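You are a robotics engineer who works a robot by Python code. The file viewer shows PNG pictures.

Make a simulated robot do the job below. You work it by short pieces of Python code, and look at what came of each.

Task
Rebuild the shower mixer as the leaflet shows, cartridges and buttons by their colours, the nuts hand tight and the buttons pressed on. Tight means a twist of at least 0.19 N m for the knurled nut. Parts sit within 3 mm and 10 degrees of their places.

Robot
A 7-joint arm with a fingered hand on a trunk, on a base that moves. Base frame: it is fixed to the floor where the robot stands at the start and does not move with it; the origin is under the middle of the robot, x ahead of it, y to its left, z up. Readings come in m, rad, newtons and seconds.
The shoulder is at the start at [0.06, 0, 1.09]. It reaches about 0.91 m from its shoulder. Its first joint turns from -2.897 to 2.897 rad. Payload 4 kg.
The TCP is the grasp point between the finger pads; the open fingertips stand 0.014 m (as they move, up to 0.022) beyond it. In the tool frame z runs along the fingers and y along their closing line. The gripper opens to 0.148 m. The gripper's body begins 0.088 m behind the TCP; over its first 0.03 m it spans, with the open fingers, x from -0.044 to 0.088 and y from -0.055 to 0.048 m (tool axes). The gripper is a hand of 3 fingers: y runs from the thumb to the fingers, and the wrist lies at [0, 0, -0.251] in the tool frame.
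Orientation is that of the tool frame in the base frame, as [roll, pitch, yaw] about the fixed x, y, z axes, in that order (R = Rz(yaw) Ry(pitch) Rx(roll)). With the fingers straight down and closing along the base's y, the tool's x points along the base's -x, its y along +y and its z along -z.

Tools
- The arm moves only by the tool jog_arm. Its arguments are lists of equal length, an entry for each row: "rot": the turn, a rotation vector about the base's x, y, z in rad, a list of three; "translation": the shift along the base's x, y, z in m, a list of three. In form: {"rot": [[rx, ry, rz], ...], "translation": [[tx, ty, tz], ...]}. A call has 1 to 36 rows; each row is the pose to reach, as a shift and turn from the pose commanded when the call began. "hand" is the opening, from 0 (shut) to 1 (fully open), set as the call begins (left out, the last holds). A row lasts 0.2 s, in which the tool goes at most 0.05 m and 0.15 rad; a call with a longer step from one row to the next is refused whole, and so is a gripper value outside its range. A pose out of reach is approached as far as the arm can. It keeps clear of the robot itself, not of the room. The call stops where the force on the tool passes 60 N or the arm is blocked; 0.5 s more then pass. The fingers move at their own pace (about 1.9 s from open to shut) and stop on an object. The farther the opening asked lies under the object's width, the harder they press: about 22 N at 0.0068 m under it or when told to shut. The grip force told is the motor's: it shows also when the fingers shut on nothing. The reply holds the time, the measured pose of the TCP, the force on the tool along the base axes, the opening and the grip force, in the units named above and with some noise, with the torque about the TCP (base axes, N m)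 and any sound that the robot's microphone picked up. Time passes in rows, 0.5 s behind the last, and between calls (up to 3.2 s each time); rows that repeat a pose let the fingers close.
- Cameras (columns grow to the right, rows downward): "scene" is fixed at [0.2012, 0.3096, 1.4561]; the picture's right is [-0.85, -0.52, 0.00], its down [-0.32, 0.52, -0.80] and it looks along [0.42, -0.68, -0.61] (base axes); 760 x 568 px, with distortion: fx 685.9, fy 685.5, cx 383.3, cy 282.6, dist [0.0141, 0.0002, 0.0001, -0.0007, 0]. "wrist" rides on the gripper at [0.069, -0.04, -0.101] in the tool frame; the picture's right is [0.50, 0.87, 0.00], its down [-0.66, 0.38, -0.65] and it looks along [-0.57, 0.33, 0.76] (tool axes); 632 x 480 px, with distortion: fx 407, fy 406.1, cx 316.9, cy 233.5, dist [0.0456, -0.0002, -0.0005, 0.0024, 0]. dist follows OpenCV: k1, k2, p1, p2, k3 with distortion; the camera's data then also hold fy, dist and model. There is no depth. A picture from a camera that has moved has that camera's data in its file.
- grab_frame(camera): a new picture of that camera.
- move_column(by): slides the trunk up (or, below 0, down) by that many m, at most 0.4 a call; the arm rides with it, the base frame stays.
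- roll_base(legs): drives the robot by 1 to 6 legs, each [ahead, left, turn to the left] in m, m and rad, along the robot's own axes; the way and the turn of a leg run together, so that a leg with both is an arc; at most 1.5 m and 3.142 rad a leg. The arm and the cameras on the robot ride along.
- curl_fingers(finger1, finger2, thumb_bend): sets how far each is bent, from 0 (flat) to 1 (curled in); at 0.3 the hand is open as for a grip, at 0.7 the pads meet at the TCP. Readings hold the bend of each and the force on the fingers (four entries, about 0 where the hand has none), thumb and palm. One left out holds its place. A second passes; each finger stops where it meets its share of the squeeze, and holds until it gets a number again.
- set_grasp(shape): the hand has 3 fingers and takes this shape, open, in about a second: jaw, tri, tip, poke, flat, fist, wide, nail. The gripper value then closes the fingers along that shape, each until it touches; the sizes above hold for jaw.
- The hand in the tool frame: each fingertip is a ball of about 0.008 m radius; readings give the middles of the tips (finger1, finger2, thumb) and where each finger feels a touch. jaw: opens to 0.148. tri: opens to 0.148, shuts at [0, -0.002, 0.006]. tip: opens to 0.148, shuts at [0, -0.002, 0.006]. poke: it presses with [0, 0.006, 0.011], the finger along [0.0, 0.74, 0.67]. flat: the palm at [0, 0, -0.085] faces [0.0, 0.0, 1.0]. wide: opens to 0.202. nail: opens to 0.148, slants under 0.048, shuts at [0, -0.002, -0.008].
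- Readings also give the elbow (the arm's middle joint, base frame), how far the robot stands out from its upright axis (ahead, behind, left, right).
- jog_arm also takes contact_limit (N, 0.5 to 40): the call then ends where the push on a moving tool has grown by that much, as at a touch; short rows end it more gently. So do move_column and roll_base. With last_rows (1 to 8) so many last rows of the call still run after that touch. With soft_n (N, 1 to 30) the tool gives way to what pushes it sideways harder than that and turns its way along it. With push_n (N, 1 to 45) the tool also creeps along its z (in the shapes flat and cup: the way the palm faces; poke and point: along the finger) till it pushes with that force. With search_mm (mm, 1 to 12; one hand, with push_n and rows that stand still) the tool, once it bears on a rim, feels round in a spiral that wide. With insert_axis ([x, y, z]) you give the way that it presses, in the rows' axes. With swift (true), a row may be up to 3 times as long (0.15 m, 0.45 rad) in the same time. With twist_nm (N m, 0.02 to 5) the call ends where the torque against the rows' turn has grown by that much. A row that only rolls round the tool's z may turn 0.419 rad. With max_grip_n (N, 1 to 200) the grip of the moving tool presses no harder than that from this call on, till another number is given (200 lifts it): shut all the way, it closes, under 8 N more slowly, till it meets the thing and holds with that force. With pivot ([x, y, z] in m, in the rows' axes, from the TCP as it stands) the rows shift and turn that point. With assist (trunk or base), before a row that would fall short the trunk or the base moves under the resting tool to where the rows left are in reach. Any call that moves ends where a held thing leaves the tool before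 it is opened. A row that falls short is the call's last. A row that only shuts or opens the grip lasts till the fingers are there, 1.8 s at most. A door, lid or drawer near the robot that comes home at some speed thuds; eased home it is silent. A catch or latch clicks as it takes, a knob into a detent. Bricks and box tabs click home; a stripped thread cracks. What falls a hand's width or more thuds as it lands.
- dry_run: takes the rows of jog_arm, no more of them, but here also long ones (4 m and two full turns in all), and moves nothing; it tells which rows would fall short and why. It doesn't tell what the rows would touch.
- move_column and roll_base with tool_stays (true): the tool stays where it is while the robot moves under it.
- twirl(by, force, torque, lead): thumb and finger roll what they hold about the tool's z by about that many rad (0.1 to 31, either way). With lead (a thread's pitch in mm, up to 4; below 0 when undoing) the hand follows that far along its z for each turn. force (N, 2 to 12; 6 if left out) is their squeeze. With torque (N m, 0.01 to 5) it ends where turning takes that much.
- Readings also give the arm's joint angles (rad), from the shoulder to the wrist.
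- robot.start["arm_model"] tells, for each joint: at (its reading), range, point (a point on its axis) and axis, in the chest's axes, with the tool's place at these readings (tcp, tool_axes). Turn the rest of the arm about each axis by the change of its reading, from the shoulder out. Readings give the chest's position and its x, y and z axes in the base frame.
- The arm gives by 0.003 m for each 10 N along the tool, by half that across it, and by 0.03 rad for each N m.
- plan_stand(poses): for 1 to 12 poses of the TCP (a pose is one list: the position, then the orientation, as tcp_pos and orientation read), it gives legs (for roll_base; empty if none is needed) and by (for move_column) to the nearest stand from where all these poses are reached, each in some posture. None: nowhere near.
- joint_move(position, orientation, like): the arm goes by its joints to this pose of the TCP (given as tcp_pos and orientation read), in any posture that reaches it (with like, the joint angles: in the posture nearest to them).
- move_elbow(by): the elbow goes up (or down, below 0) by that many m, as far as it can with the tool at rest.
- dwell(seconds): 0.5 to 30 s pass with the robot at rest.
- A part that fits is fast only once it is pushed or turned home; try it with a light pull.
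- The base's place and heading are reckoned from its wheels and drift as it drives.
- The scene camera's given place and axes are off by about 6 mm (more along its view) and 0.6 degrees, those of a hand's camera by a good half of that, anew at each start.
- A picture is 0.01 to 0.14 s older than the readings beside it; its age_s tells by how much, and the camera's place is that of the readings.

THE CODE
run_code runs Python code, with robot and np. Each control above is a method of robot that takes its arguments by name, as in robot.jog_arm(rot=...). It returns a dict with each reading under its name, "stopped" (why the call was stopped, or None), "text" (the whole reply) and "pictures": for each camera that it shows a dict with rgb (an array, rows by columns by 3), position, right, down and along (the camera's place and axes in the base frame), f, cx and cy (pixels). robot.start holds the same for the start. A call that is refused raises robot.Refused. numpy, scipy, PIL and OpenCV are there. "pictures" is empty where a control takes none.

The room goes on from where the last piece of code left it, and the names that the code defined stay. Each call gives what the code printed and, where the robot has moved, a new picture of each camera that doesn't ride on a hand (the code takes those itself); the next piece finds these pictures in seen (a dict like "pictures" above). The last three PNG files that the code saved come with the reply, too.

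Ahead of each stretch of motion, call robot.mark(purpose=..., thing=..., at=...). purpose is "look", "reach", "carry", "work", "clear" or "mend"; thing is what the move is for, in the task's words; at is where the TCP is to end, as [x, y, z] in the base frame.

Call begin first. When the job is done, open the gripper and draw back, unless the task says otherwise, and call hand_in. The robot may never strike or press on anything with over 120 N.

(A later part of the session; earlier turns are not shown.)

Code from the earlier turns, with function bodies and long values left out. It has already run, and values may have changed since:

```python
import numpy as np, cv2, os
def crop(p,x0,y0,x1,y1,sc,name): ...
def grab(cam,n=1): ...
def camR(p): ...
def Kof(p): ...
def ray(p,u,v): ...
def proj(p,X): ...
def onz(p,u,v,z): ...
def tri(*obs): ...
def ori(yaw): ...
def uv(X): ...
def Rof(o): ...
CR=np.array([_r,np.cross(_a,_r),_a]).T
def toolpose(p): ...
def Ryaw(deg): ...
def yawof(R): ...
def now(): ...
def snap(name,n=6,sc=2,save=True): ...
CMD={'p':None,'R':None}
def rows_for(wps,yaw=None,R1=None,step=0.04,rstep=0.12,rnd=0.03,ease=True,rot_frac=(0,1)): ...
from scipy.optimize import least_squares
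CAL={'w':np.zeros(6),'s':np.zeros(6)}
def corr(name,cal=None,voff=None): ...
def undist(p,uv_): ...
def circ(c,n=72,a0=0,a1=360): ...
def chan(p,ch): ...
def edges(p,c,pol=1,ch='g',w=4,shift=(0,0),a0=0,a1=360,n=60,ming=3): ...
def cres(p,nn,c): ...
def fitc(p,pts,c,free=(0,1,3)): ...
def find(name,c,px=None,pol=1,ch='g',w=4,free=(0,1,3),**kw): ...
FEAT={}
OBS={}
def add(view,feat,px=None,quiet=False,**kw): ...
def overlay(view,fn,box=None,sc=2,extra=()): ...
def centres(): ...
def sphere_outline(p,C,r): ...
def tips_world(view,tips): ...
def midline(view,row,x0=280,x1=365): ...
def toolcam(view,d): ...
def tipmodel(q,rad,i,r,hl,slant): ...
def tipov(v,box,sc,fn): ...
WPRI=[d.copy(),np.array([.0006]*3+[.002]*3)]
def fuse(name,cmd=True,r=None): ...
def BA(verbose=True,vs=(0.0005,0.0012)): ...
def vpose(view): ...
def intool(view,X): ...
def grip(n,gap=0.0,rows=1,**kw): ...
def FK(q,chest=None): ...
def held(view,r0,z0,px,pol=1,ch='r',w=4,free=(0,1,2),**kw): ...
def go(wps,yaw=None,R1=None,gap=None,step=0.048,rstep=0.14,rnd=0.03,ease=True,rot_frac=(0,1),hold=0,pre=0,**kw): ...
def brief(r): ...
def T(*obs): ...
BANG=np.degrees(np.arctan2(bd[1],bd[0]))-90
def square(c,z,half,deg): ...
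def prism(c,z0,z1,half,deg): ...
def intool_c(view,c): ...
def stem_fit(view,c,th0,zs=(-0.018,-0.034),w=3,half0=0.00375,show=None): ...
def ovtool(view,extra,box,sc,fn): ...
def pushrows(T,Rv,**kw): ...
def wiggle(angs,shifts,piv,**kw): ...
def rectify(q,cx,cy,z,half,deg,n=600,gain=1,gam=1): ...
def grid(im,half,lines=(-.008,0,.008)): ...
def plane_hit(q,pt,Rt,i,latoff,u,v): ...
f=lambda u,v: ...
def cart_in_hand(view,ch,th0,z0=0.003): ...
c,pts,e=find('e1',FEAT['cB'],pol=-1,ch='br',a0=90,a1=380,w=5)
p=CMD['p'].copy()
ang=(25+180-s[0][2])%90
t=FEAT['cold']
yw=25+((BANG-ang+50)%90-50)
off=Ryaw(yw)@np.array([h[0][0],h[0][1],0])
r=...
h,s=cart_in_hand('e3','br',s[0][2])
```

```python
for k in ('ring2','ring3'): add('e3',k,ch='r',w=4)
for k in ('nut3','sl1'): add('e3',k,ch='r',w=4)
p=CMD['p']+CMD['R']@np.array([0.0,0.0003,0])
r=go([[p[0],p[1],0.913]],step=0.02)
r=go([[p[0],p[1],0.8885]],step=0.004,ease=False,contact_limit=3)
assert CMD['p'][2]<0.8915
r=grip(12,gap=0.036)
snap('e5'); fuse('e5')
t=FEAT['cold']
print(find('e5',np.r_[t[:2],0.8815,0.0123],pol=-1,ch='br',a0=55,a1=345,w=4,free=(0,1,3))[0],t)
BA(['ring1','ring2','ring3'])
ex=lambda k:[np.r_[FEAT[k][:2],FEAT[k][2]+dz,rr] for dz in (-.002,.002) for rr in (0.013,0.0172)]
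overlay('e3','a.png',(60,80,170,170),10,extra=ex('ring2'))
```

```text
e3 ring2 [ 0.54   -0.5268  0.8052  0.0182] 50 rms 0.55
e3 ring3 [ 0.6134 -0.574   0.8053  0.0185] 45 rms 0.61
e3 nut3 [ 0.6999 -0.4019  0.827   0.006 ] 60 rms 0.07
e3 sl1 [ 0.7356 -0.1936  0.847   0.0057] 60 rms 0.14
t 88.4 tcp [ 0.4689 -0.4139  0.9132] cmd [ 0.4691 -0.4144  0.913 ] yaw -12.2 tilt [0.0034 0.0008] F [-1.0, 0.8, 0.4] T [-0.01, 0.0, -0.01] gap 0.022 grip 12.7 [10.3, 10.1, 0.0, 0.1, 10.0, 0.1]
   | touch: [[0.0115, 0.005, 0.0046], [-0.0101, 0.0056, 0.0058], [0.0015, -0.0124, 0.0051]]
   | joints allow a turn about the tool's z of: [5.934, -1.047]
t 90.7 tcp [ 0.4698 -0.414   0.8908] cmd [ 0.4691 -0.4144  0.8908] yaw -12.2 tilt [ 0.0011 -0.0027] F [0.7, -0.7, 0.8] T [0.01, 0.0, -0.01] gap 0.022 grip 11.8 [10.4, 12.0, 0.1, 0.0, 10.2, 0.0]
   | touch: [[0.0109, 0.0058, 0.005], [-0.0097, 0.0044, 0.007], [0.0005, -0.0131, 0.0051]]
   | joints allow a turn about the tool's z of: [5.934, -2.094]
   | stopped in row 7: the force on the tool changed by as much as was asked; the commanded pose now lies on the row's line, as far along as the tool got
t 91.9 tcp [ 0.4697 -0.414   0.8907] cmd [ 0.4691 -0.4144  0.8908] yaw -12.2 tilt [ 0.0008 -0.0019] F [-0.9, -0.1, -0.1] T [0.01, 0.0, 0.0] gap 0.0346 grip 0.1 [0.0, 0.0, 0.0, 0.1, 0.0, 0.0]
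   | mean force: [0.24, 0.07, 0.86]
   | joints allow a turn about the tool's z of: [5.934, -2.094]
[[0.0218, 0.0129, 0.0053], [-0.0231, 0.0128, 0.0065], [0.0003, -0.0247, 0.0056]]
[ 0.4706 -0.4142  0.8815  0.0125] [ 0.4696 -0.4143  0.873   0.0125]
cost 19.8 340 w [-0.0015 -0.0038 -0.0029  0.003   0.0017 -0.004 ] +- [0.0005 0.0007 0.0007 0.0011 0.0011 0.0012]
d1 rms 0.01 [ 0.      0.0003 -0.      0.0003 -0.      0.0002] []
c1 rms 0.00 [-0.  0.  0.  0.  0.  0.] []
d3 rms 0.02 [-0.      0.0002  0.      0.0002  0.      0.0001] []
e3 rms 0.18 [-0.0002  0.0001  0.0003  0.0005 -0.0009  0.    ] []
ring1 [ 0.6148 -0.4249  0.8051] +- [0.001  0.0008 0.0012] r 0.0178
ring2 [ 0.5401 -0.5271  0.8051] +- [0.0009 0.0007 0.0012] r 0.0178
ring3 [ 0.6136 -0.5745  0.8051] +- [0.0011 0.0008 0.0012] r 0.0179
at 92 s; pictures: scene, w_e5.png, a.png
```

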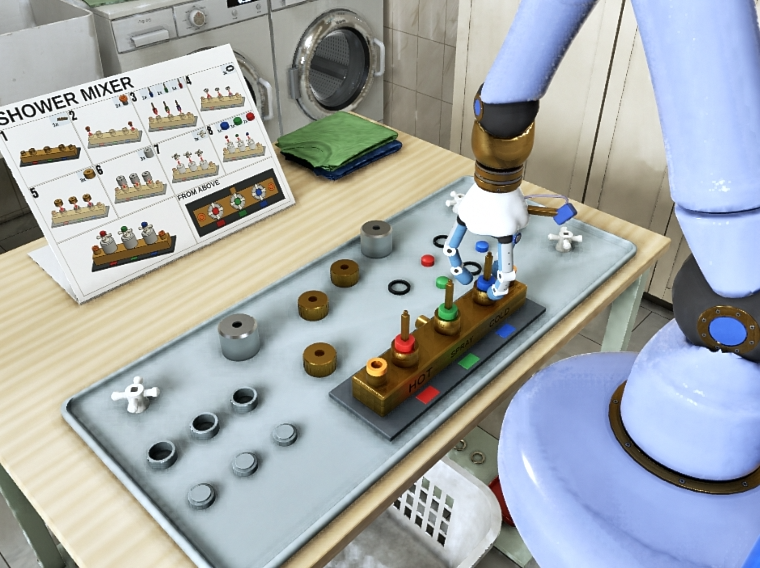

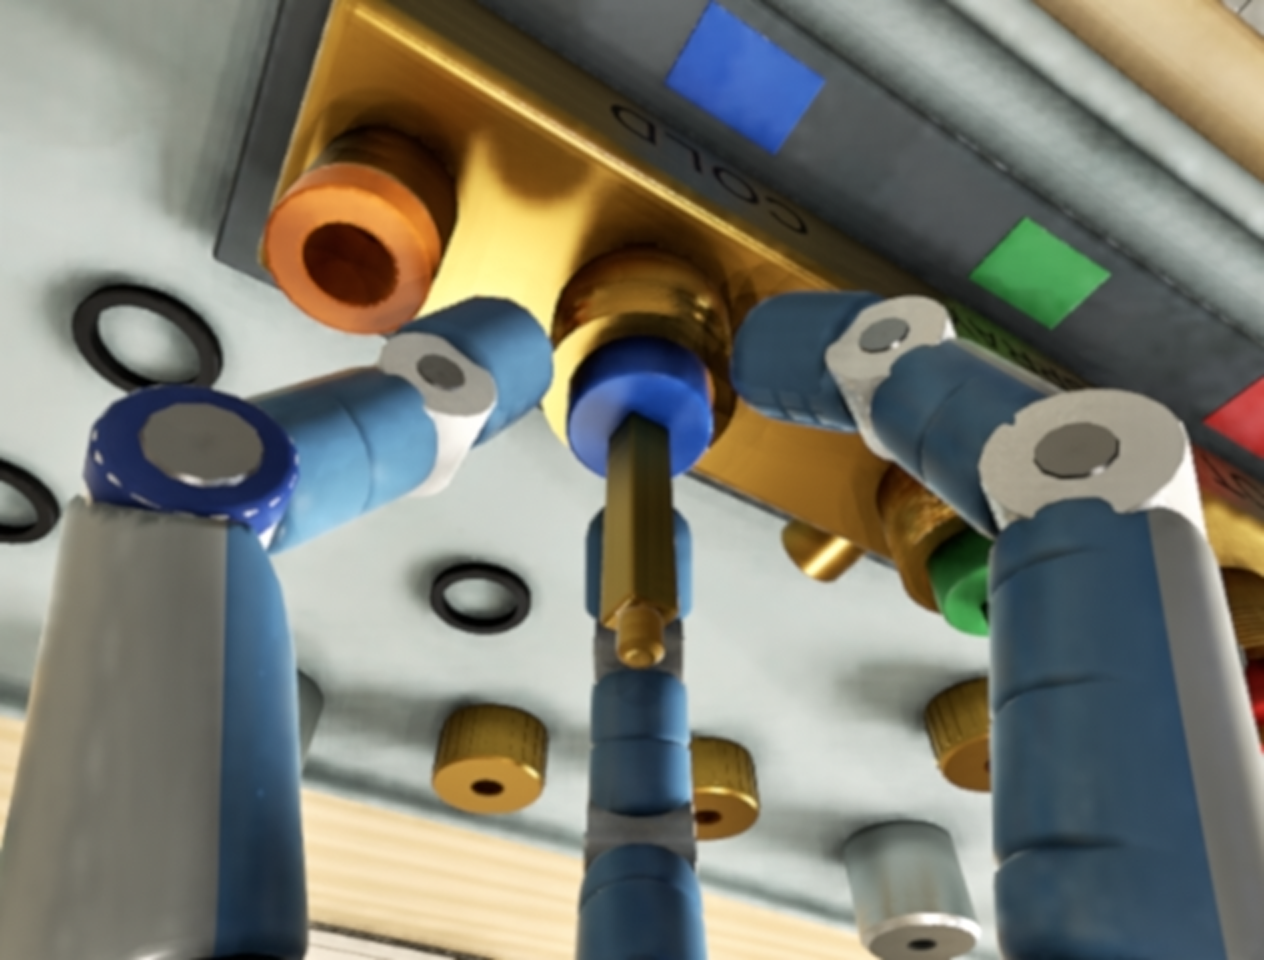

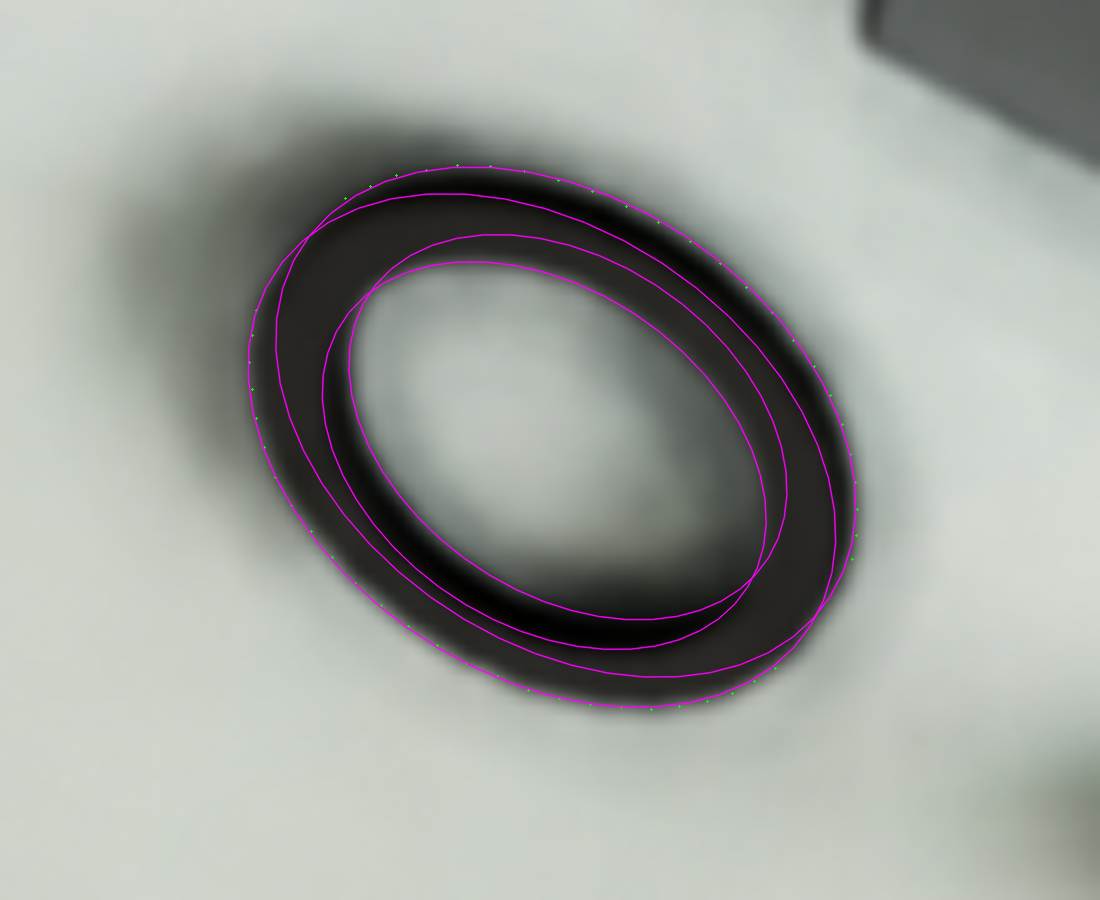

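```python
print('bG',T(('S',442.7,280.3),('W2',323.5,224.5),('d3',54,86),('e3',205,177)))
print('bB',T(('S',481.8,244),('W2',231,193),('a1',51.5,62),('a5',80,160)))
print('bR',T(('S',427.5,258.6),('W2',284.3,243.5),('a6',187,315)))
print('plate',onz(corr('e3'),146.5,85,0.810))
p=CMD['p']
robot.mark(purpose='clear',thing='blue cartridge',at=[float(p[0]),float(p[1]),0.953])
r=go([[p[0],p[1],0.953]],step=0.04)
c=FEAT['ring2']
robot.mark(purpose='reach',thing='black ring',at=[float(c[0]),float(c[1]),0.815])
r=go([[0.52,-0.49,0.955],[c[0],c[1],0.925]],yaw=-45,rnd=0.04)
r=robot.set_grasp(shape='nail'); brief(r); print(r['fingertips'])
r=go([[c[0],c[1],0.865]],gap=0.045,step=0.012,hold=1); print(r['fingertips'])
snap('f1'); fuse('f1')
Sy=grab('scene',6); crop(Sy,410,170,560,300,7,'a.png')
```

```text
bG (array([ 0.5597, -0.4677,  0.8106]), [0.0009580937052179877, 0.0006596324253303852, 0.0006173673819581449, 0.0013819499479339732])
bB (array([ 0.5484, -0.5906,  0.8113]), [0.0011563213789096902, 0.000593738218527002, 0.00018768888368521852, 0.0009268135869990924])
bR (array([ 0.608 , -0.5079,  0.8106]), [0.0006402946156459424, 0.0004753538349501869, 0.0009751761467803507])
plate [ 0.5057 -0.5083  0.81  ]
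t 92.8 tcp [ 0.4692 -0.4135  0.9523] cmd [ 0.4691 -0.4144  0.953 ] yaw -12.3 tilt [ 0.0028 -0.0017] F [0.6, -0.5, 0.2] T [0.02, 0.01, 0.03] gap 0.0347 grip 0.1 [0.1, 0.0, 0.0, 0.0, 0.0, 0.0]
   | joints allow a turn about the tool's z of: [5.934, -1.047]
t 94.6 tcp [ 0.5407 -0.5275  0.924 ] cmd [ 0.5401 -0.5271  0.925 ] yaw -45.1 tilt [0.0043 0.0005] F [-0.4, -0.5, 0.0] T [0.01, -0.03, 0.02] gap 0.0347 grip 0.2 [0.0, 0.0, 0.0, 0.1, 0.0, 0.0]
   | joints allow a turn about the tool's z of: [5.236, -2.443]
t 95.5 tcp [ 0.5405 -0.5275  0.9244] cmd [ 0.5401 -0.5271  0.925 ] yaw -45.0 tilt [ 0.0036 -0.0013] F [0.0, -0.3, -0.8] T [0.0, -0.03, 0.01] gap 0.1391 grip 0.0 [0.0, 0.0, 0.0, 0.0, 0.0, 0.0]
[[0.0706, 0.0398, 0.0057], [-0.0702, 0.0402, 0.0068], [0.0, -0.0806, 0.0057]]
t 97.7 tcp [ 0.54   -0.5269  0.8643] cmd [ 0.5401 -0.5271  0.865 ] yaw -44.8 tilt [ 0.0031 -0.0007] F [0.9, 0.8, -0.2] T [-0.06, 0.03, 0.0] gap 0.0475 grip 1.2 [0.0, 0.1, 0.1, 0.1, 0.1, 0.1]
   | joints allow a turn about the tool's z of: [5.236, -2.443]
[[0.0232, 0.0125, -0.009], [-0.0226, 0.0142, -0.0098], [-0.0001, -0.0321, -0.0031]]
at 98 s; pictures: scene, w_f1.png, a.png
```

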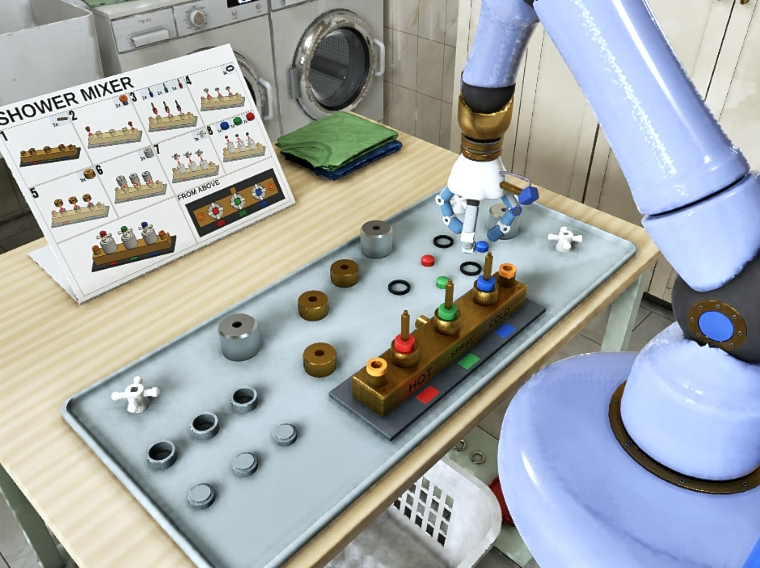

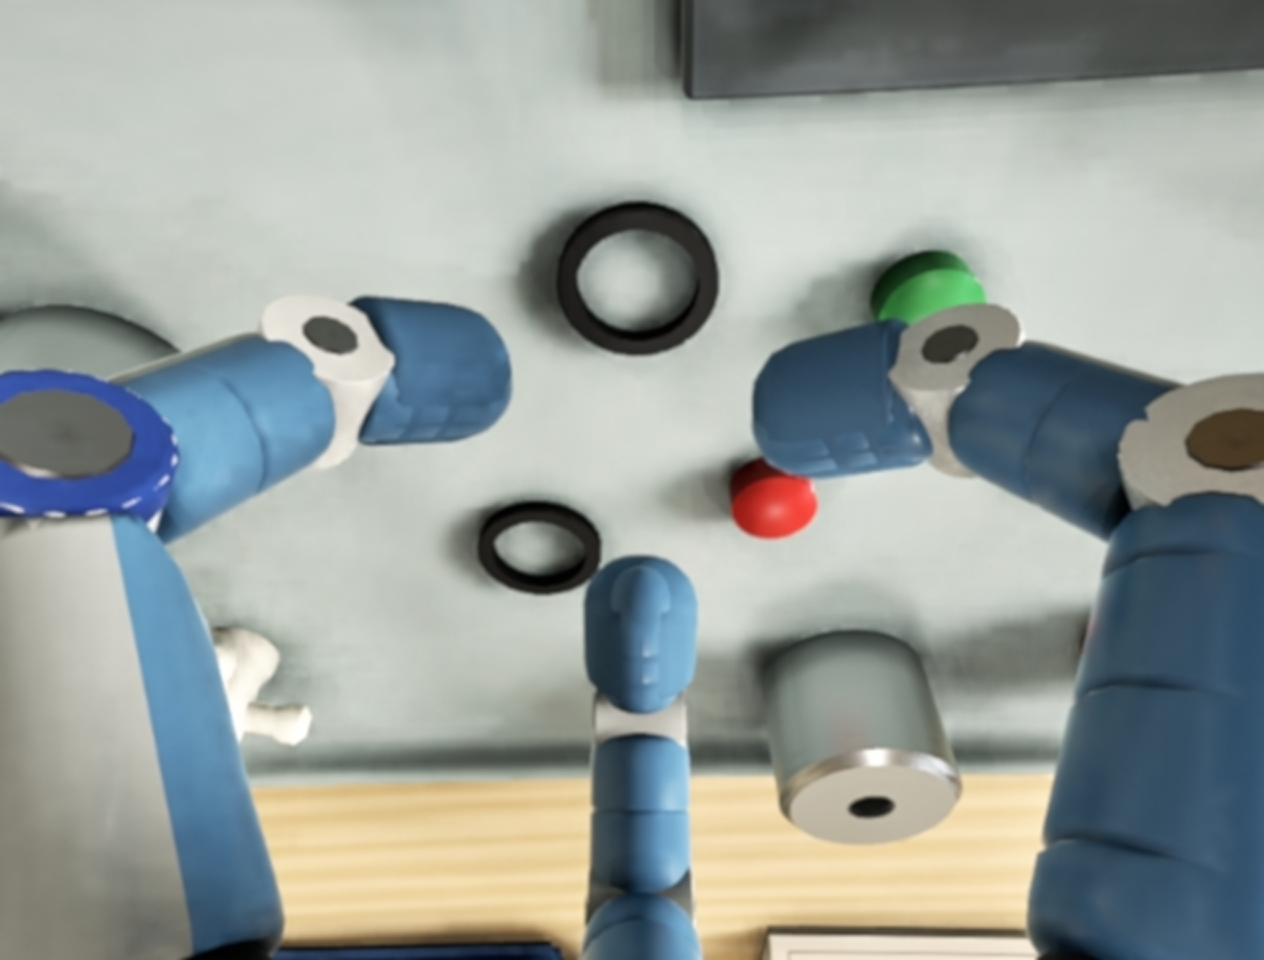

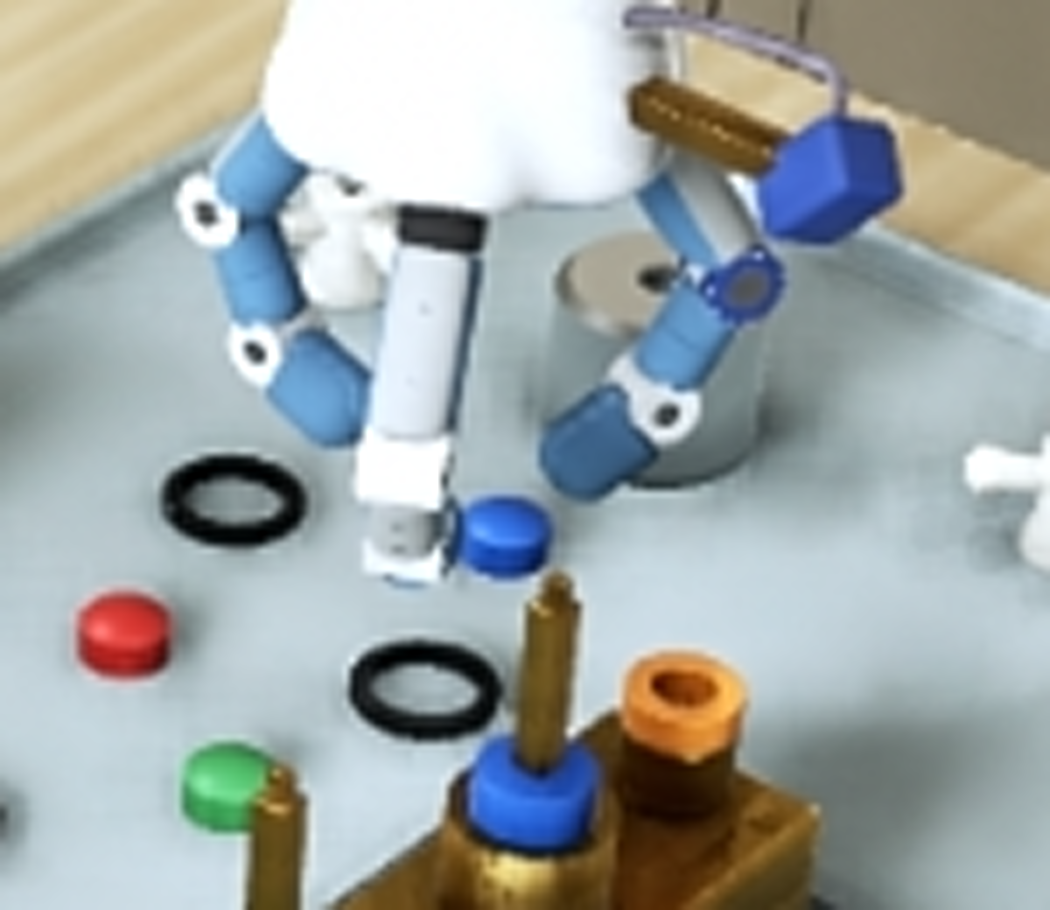

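```python
add('f1','ring2',ch='r',w=4); add('f1','ring3',ch='r',w=4,a0=-90,a1=40) if False else None
add('f1','sl2',ch='r',w=4); BA(['ring2'])
e=intool('f1',FEAT['ring2']); print(e)
p=CMD['p']+CMD['R']@np.array([e[0]+0.0007,e[1]-0.0005,0])
r=go([[p[0],p[1],0.816]],step=0.016); print(r['fingertips'])
r=go([[p[0],p[1],0.799]],step=0.003,ease=False,contact_limit=2.5); print(r['fingertips'])
snap('f2'); fuse('f2',False)
```

```text
f1 ring2 [ 0.5399 -0.5277  0.8051  0.0181] 49 rms 0.56
f1 sl2 [ 0.7008 -0.4988  0.8469  0.0063] 60 rms 0.11
cost 20.2 350 w [-0.0015 -0.004  -0.0031  0.003   0.0016 -0.004 ] +- [0.0005 0.0007 0.0007 0.0011 0.001  0.0012]
c1 rms 0.00 [ 0.  0.  0.  0. -0. -0.] []
d3 rms 0.02 [-0.      0.0001  0.      0.0001  0.      0.0001] []
e3 rms 0.19 [-0.0002  0.      0.0003  0.0004 -0.0009 -0.0001] []
f1 rms 0.18 [ 0.      0.0003 -0.      0.0002  0.      0.0004] []
ring2 [ 0.5398 -0.5273  0.8051] +- [0.0008 0.0006 0.0012] r 0.0179
[-0.0003 -0.0007  0.0594]
t 99.0 tcp [ 0.5385 -0.527   0.8156] cmd [ 0.539  -0.5276  0.816 ] yaw -44.8 tilt [ 0.0039 -0.0003] F [-0.5, 0.9, -1.4] T [0.01, 0.01, -0.01] gap 0.0469 grip 0.0 [0.0, 0.0, 0.0, 0.0, 0.1, 0.1]
   | joints allow a turn about the tool's z of: [5.236, -2.443]
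[[0.026, 0.0146, -0.0076], [-0.0264, 0.0154, -0.008], [0.0002, -0.0302, -0.0086]]
t 100.6 tcp [ 0.54   -0.5271  0.8053] cmd [ 0.539  -0.5276  0.8053] yaw -44.9 tilt [ 0.0024 -0.0014] F [0.2, -0.3, 2.0] T [-0.01, -0.03, -0.02] gap 0.047 grip 0.1 [0.0, 1.1, 0.1, 0.0, 0.0, 0.1]
   | touch: [-, [-0.0242, 0.0121, -0.0001], -]
   | joints allow a turn about the tool's z of: [5.236, -2.443]
   | stopped in row 6: the force on the tool changed by as much as was asked; the commanded pose now lies on the row's line, as far along as the tool got
[[0.026, 0.0146, -0.0076], [-0.0264, 0.0154, -0.008], [0.0002, -0.0302, -0.0086]]
at 101 s; pictures: scene, w_f2.png
```

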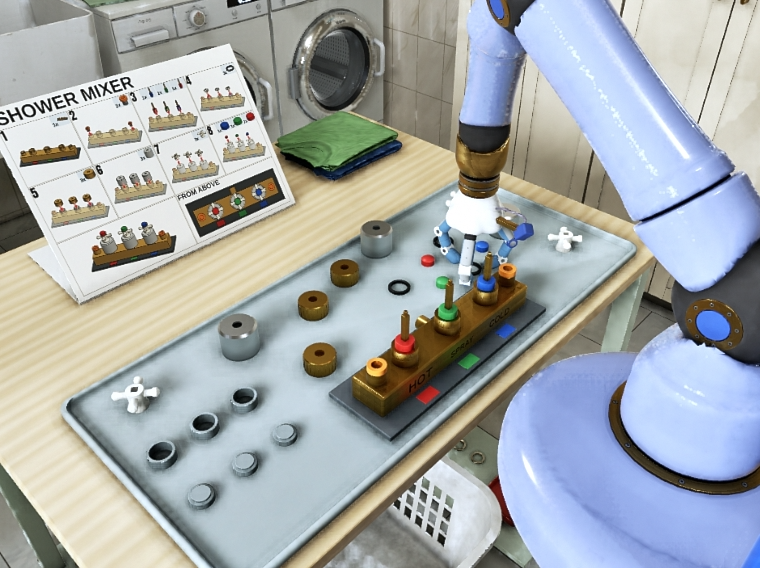

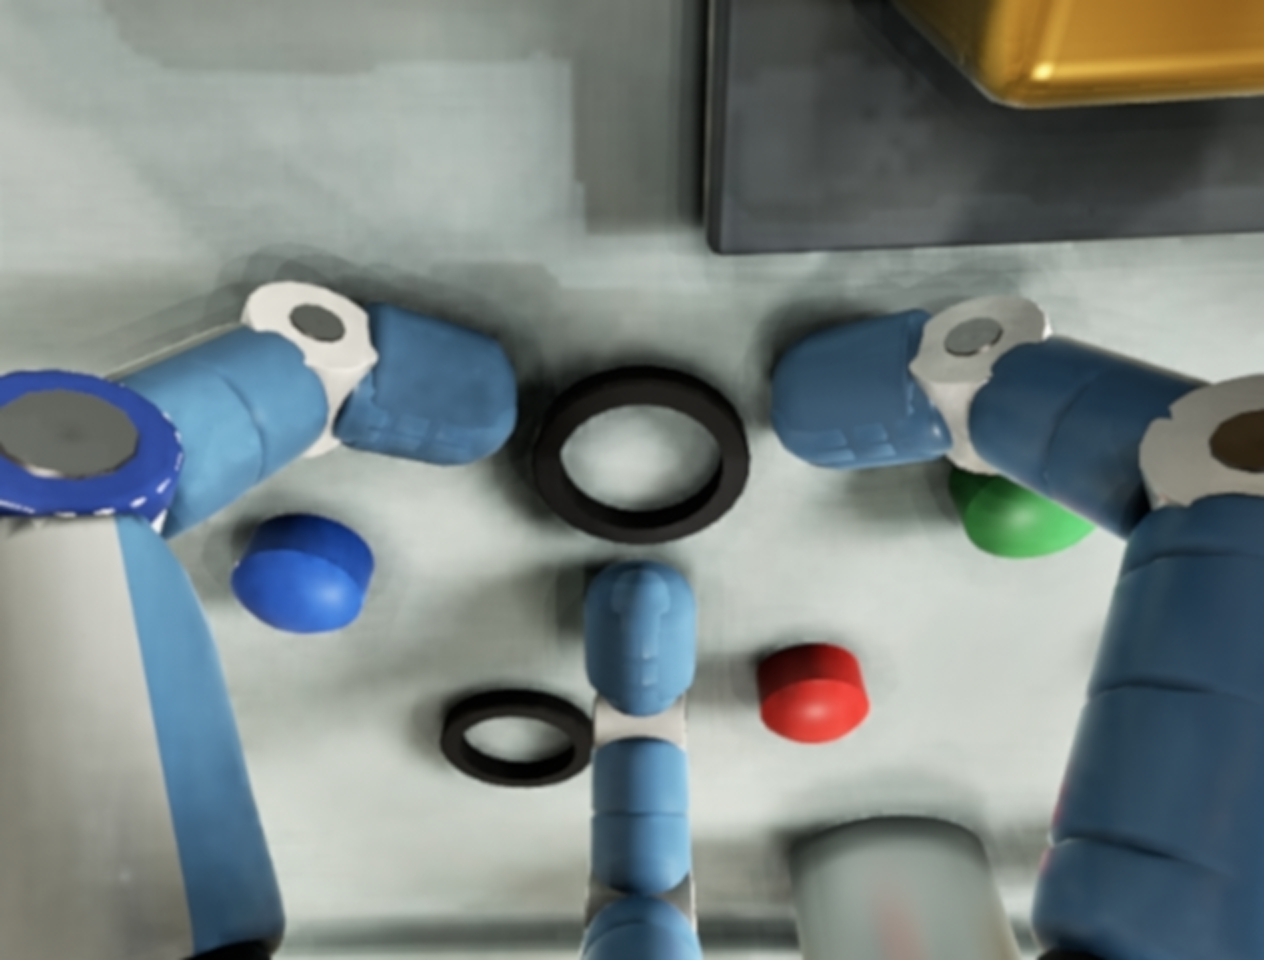

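```python
r=pushrows([[0,0,0]]*5,[[0,0,0]]*5,hand=0.0,max_grip_n=5,push_n=3); print(r['fingertips'])
snap('f3'); fuse('f3',False)
```

```text
t 102.5 tcp [ 0.5393 -0.5273  0.8043] cmd [ 0.539  -0.5276  0.8033] yaw -44.8 tilt [ 0.0018 -0.0014] F [1.2, 0.4, 3.3] T [0.0, -0.01, -0.01] gap 0.0307 grip 4.6 [3.9, 3.8, 0.0, 0.1, 2.7, 0.0]
   | mean force: [0.55, 0.55, 2.6]
   | touch: [[0.014, 0.0073, -0.0067], [-0.0148, 0.0073, -0.0045], [-0.0027, -0.018, -0.0053]]
   | joints allow a turn about the tool's z of: [5.236, -2.443]
[[0.0188, 0.0093, -0.009], [-0.0189, 0.0108, -0.0093], [-0.0004, -0.0245, -0.009]]
at 103 s; pictures: scene, w_f3.png
```

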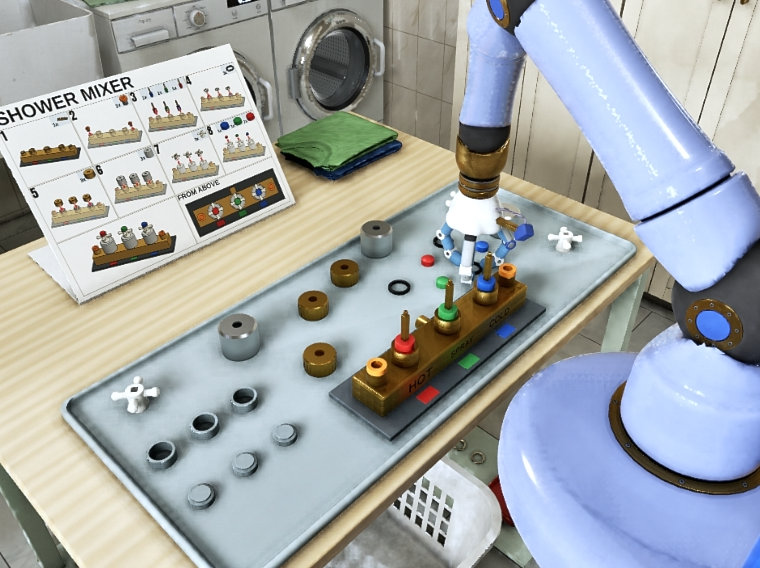

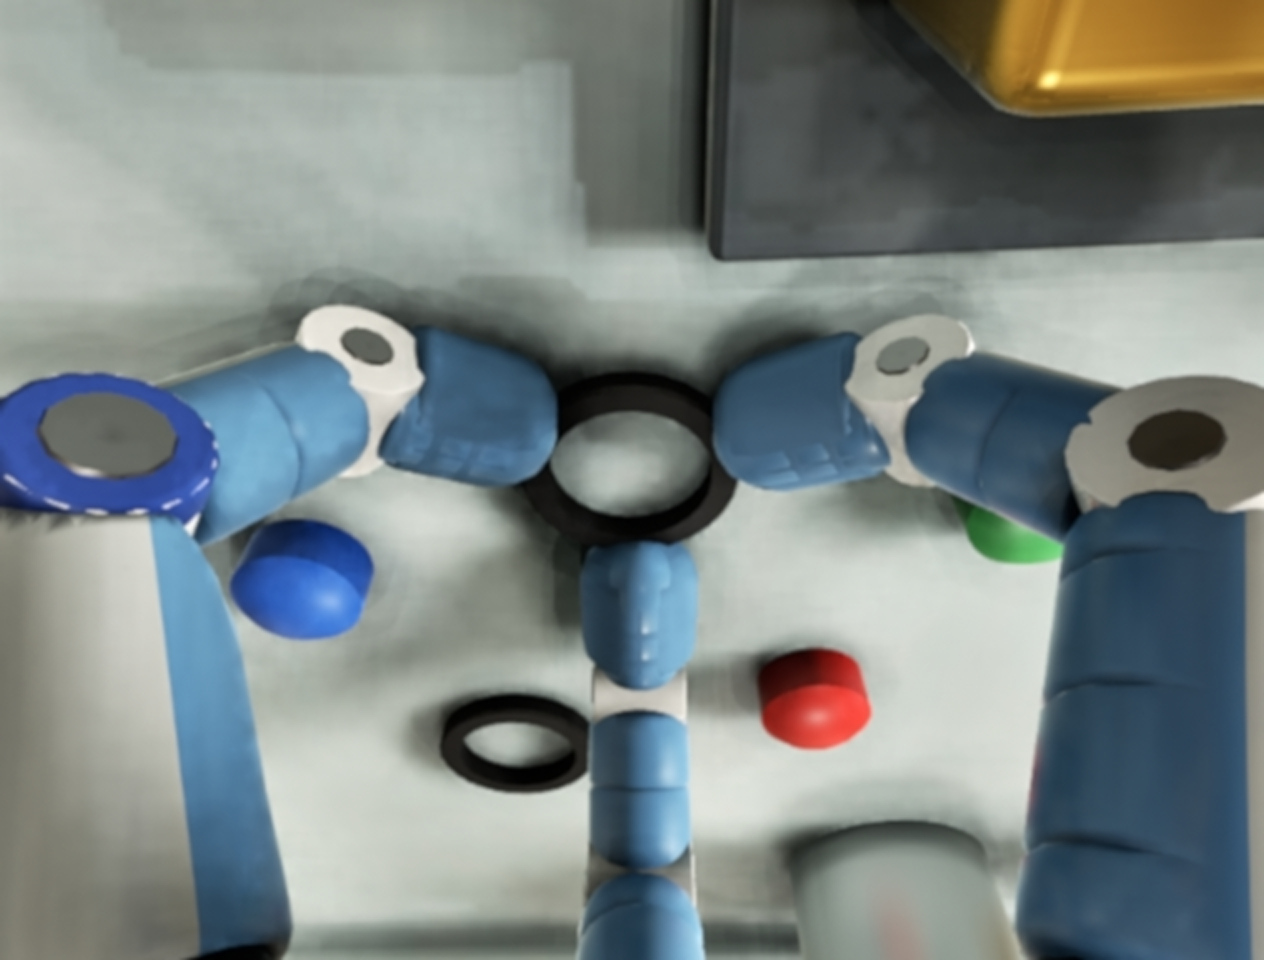

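```python
t=FEAT['cold']; p=CMD['p']
robot.mark(purpose='carry',thing='black ring',at=[float(t[0]),float(t[1]),0.878])
r=go([[p[0],p[1],0.8353]],step=0.008,ease=False); print(r['fingertips'])
snap('f4'); fuse('f4')
```

```text
t 104.0 tcp [ 0.5399 -0.5268  0.8345] cmd [ 0.539  -0.5276  0.8353] yaw -44.9 tilt [ 0.0037 -0.0015] F [0.5, -0.6, 0.6] T [0.0, -0.02, -0.01] gap 0.0294 grip 5.2 [2.2, 2.4, 0.1, 0.0, 2.1, 0.0]
   | touch: [[0.0148, 0.007, -0.003], [-0.0157, 0.0068, -0.0035], [-0.0012, -0.0174, -0.0045]]
   | joints allow a turn about the tool's z of: [5.236, -2.443]
[[0.0185, 0.0101, -0.009], [-0.0189, 0.0108, -0.0093], [-0.0004, -0.0245, -0.009]]
at 104 s; pictures: scene, w_f4.png
```

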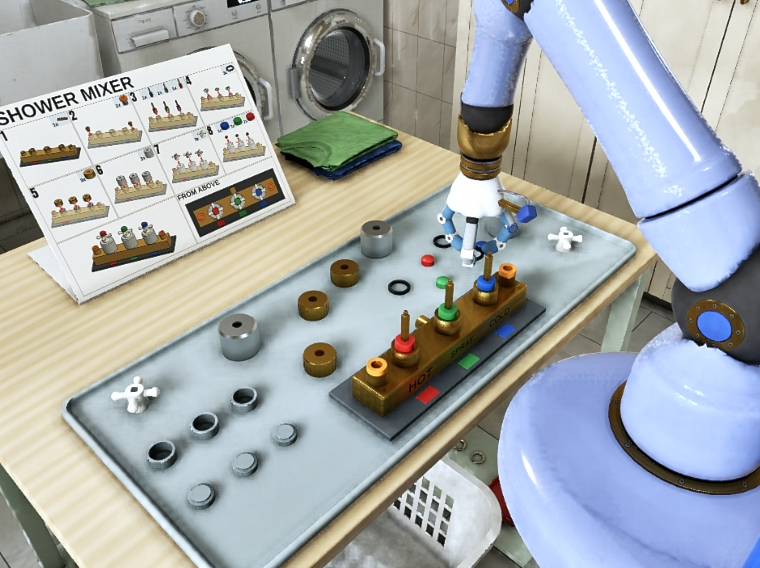

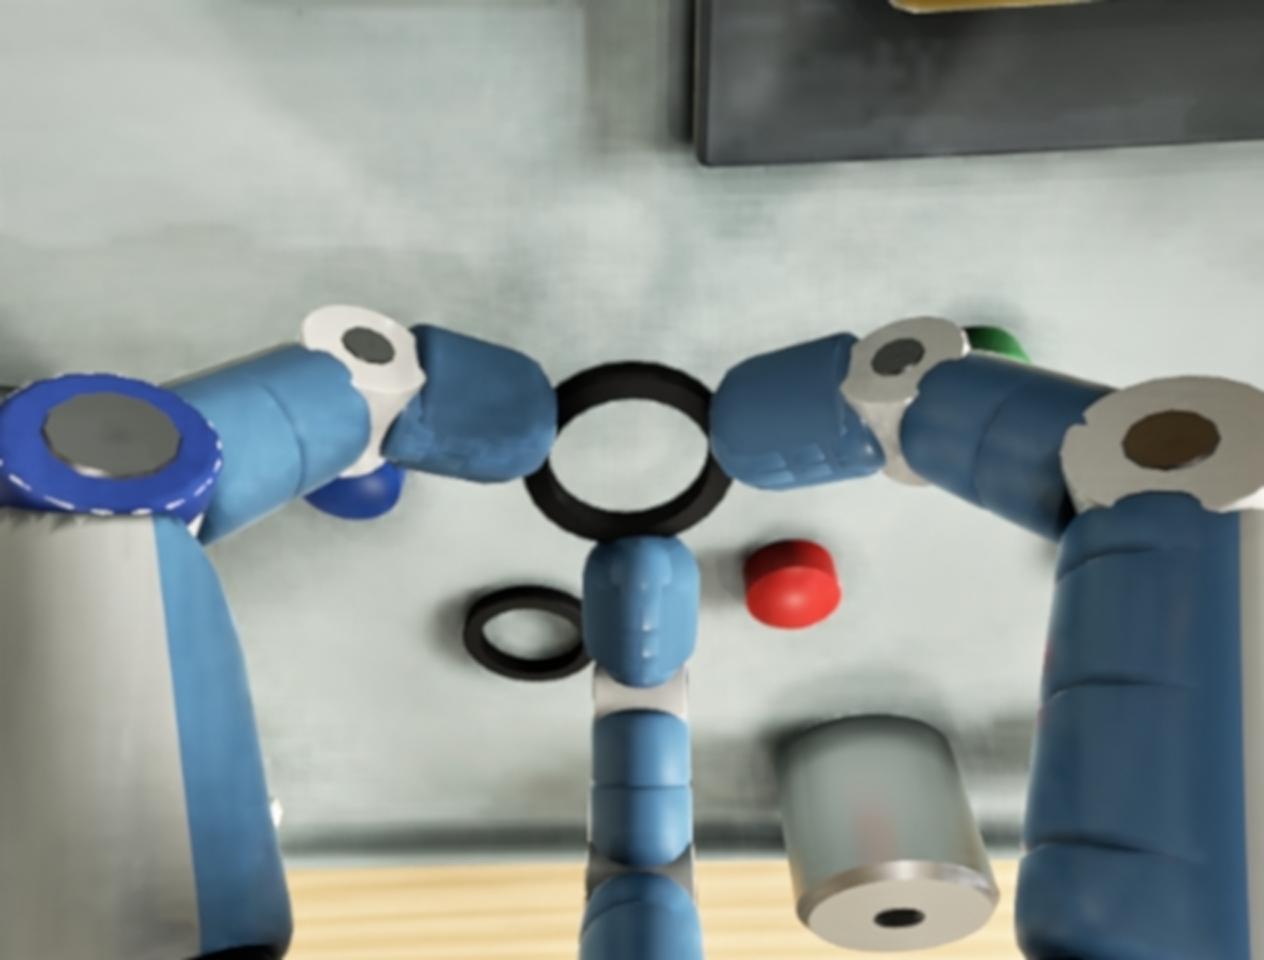

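```python
print('old',CR@CAL['w'][:3]); old={k:FEAT[k].copy() for k in FEAT}
WPRI[0][:3]=CR.T@np.array([0.0042,-0.0040,-0.0021]); WPRI[1][:3]=0.0004
for k in [k for k in OBS if k[1] in ('cR','cG')]: del OBS[k]
BA(['hot','spray','cold','ring1','ring3','nut1','sl1']); print('new',CR@CAL['w'][:3])
def ring_in_hand(view,z0=-0.001,c0=None):
    """inner silhouette: near top edge and far bottom edge"""
    q=toolcam(view,CAL['w']); c=np.array([0,-0.001,z0]) if c0 is None else np.array(c0[:3]); ri=0.013
    for w_ in (6,3,2):
        A=edges(q,np.r_[c[:2],c[2]-.002,ri],-1,'g',w_,a0=-30-65,a1=-30+65,n=30)
        B=edges(q,np.r_[c[:2],c[2]+.002,ri],-1,'g',w_,a0=150-70,a1=150+70,n=30)
        Cc=edges(q,np.r_[c[:2],c[2]+.002,.0172],1,'g',w_,a0=-30-35,a1=-30+35,n=16)
        nA,nB,nC=undist(q,A),undist(q,B),undist(q,Cc)
        f=lambda x:np.r_[cres(q,nA,np.r_[x[:2],x[2]-.002,ri]),cres(q,nB,np.r_[x[:2],x[2]+.002,ri]),cres(q,nC,np.r_[x[:2],x[2]+.002,.0172]),(x[2]-z0)/0.0003]
        s=least_squares(f,c,loss='cauchy',f_scale=.7,x_scale=1e-3); c=s.x
    return c,round(float(np.sqrt(np.mean(np.clip(s.fun,-2,2)**2))),2)
print('f2',ring_in_hand('f2',-0.002),'f3',ring_in_hand('f3',-0.003)); h=ring_in_hand('f4',-0.0012); print('f4',h)
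t=FEAT['cold']; off=Ryaw(-35)@np.array([h[0][0],h[0][1],0]); p=CMD['p']
r=go([[p[0],p[1],0.945],[t[0]-off[0],t[1]-off[1],0.947]],yaw=-35,rnd=0.035,step=0.03,rot_frac=(0.3,1)); print(r['fingertips'])
snap('f5'); fuse('f5')
```

```text
old [ 0.0036 -0.0038  0.0003]
cost 16.6 334 w [-0.0015 -0.003  -0.0053  0.0027  0.0012 -0.0035] +- [0.0004 0.0004 0.0004 0.001  0.001  0.0011]
d1 rms 0.01 [ 0.      0.0003 -0.      0.0003 -0.      0.0002] []
d3 rms 0.01 [ 0.      0.0001  0.      0.0001 -0.0001  0.    ] []
e3 rms 0.19 [-0.0001 -0.      0.0003  0.0004 -0.0009 -0.0001] []
f1 rms 0.20 [ 0.0001 -0.      0.     -0.     -0.     -0.    ] []
hot [ 0.5063 -0.2488  0.8754] +- [0.0005 0.0004 0.0006] r 0.0126
spray [ 0.4876 -0.3318  0.8753] +- [0.0004 0.0004 0.0007] r 0.0124
cold [ 0.4689 -0.4148  0.8753] +- [0.0005 0.0004 0.0007] r 0.0126
ring1 [ 0.6139 -0.4255  0.8076] +- [0.0009 0.0006 0.0009] r 0.0178
ring3 [ 0.6126 -0.575   0.8076] +- [0.001  0.0007 0.0009] r 0.0179
nut1 [ 0.6207 -0.2209  0.8294] +- [0.0005 0.0004 0.0006] r 0.0060
sl1 [ 0.7364 -0.1934  0.8494] +- [0.0006 0.0005 0.0006] r 0.0057
new [ 0.0043 -0.0042 -0.0021]
f2 (array([ 0.0002, -0.0005, -0.002 ]), 0.32) f3 (array([-0.0011, -0.0018, -0.003 ]), 0.39)
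f4 (array([-0.0003, -0.0018, -0.0012]), 0.46)
t 106.5 tcp [ 0.4704 -0.4123  0.9471] cmd [ 0.4697 -0.4131  0.947 ] yaw -35.0 tilt [-0.002  -0.0035] F [-0.3, 0.4, -0.1] T [0.02, 0.01, 0.03] gap 0.0295 grip 4.4 [1.8, 2.7, 0.0, 0.0, 2.9, 0.1]
   | touch: [[0.0149, 0.0062, -0.0002], [-0.0141, 0.0044, -0.0028], [-0.002, -0.0196, -0.0028]]
   | joints allow a turn about the tool's z of: [5.585, -1.396]
[[0.0185, 0.0101, -0.009], [-0.0196, 0.0099, -0.009], [-0.0004, -0.0232, -0.0078]]
at 106 s; pictures: scene, w_f5.png
```

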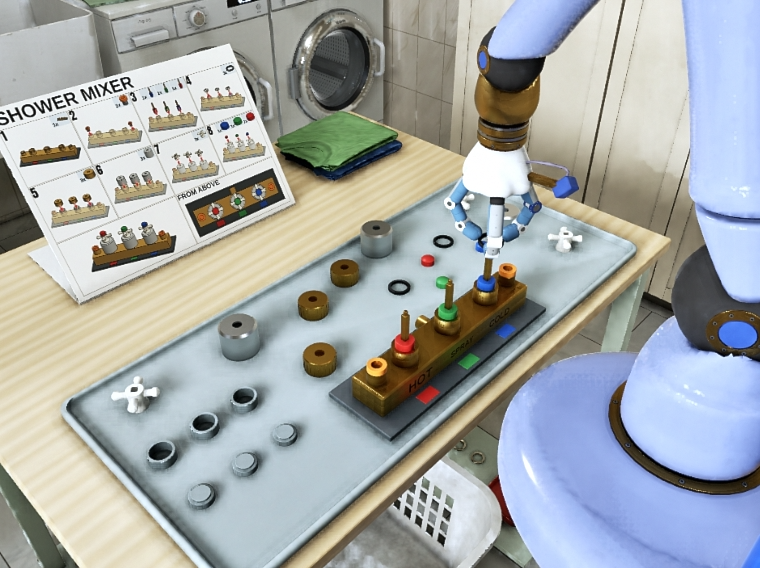

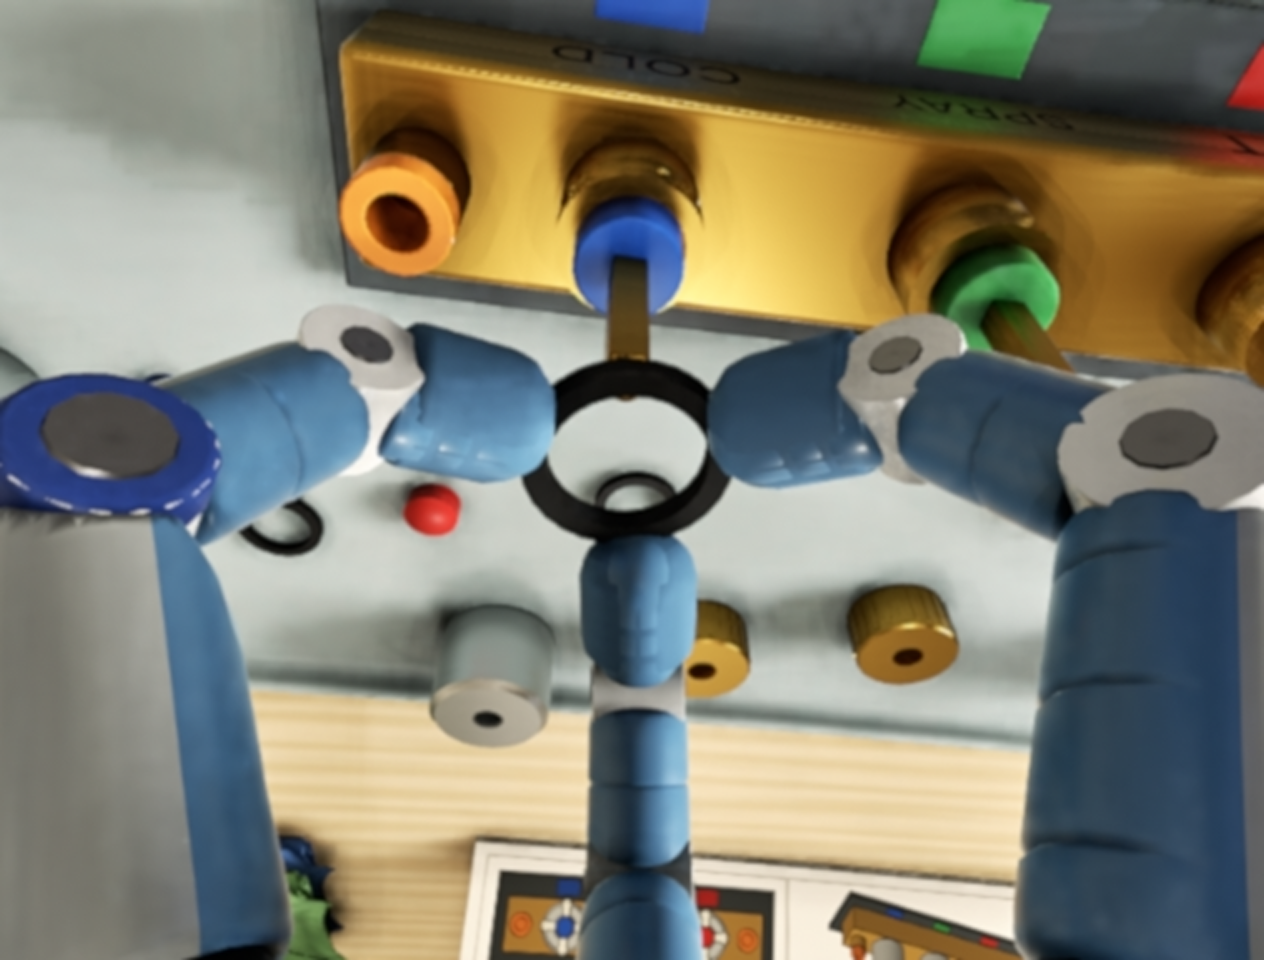

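```python
ZTOP=0.884
h=ring_in_hand('f5',-0.001); print(h)
t=FEAT['cold']
c,pts,e=find('f5',np.r_[t[:2],ZTOP,0.0123],pol=-1,ch='br',a0=-5+40,a1=-5+320,w=4,free=(0,1,3)); print(c,len(pts),intool('f5',c),intool('f5',t))
overlay('f5','a.png',(250,60,380,290),5,extra=[c,np.r_[t[:3],0.0175]])
e=intool('f5',c)-h[0]; print(e)
p=CMD['p']+CMD['R']@np.array([e[0],e[1],0])
r=go([[p[0],p[1],0.93],[p[0],p[1],0.893]],step=0.016,rnd=0.01)
snap('f6'); fuse('f6')
```

```text
(array([-0.0002, -0.0022, -0.001 ]), 0.49)
[ 0.4687 -0.4153  0.884   0.0123] 47 [-0.0002 -0.0031  0.0631] [-0.0001 -0.0026  0.0717]
[ 0.     -0.0008  0.064 ]
t 107.9 tcp [ 0.4693 -0.4131  0.8941] cmd [ 0.4692 -0.4138  0.893 ] yaw -35.0 tilt [ 0.0003 -0.0025] F [0.0, 1.0, 0.0] T [0.02, 0.02, 0.0] gap 0.0293 grip 5.3 [1.7, 2.6, 0.1, 0.0, 3.1, 0.0]
   | touch: [[0.0136, 0.0053, -0.0006], [-0.0167, 0.0045, -0.0036], [-0.0032, -0.0192, -0.0027]]
   | joints allow a turn about the tool's z of: [5.585, -2.618]
at 108 s; pictures: scene, a.png, w_f6.png
```

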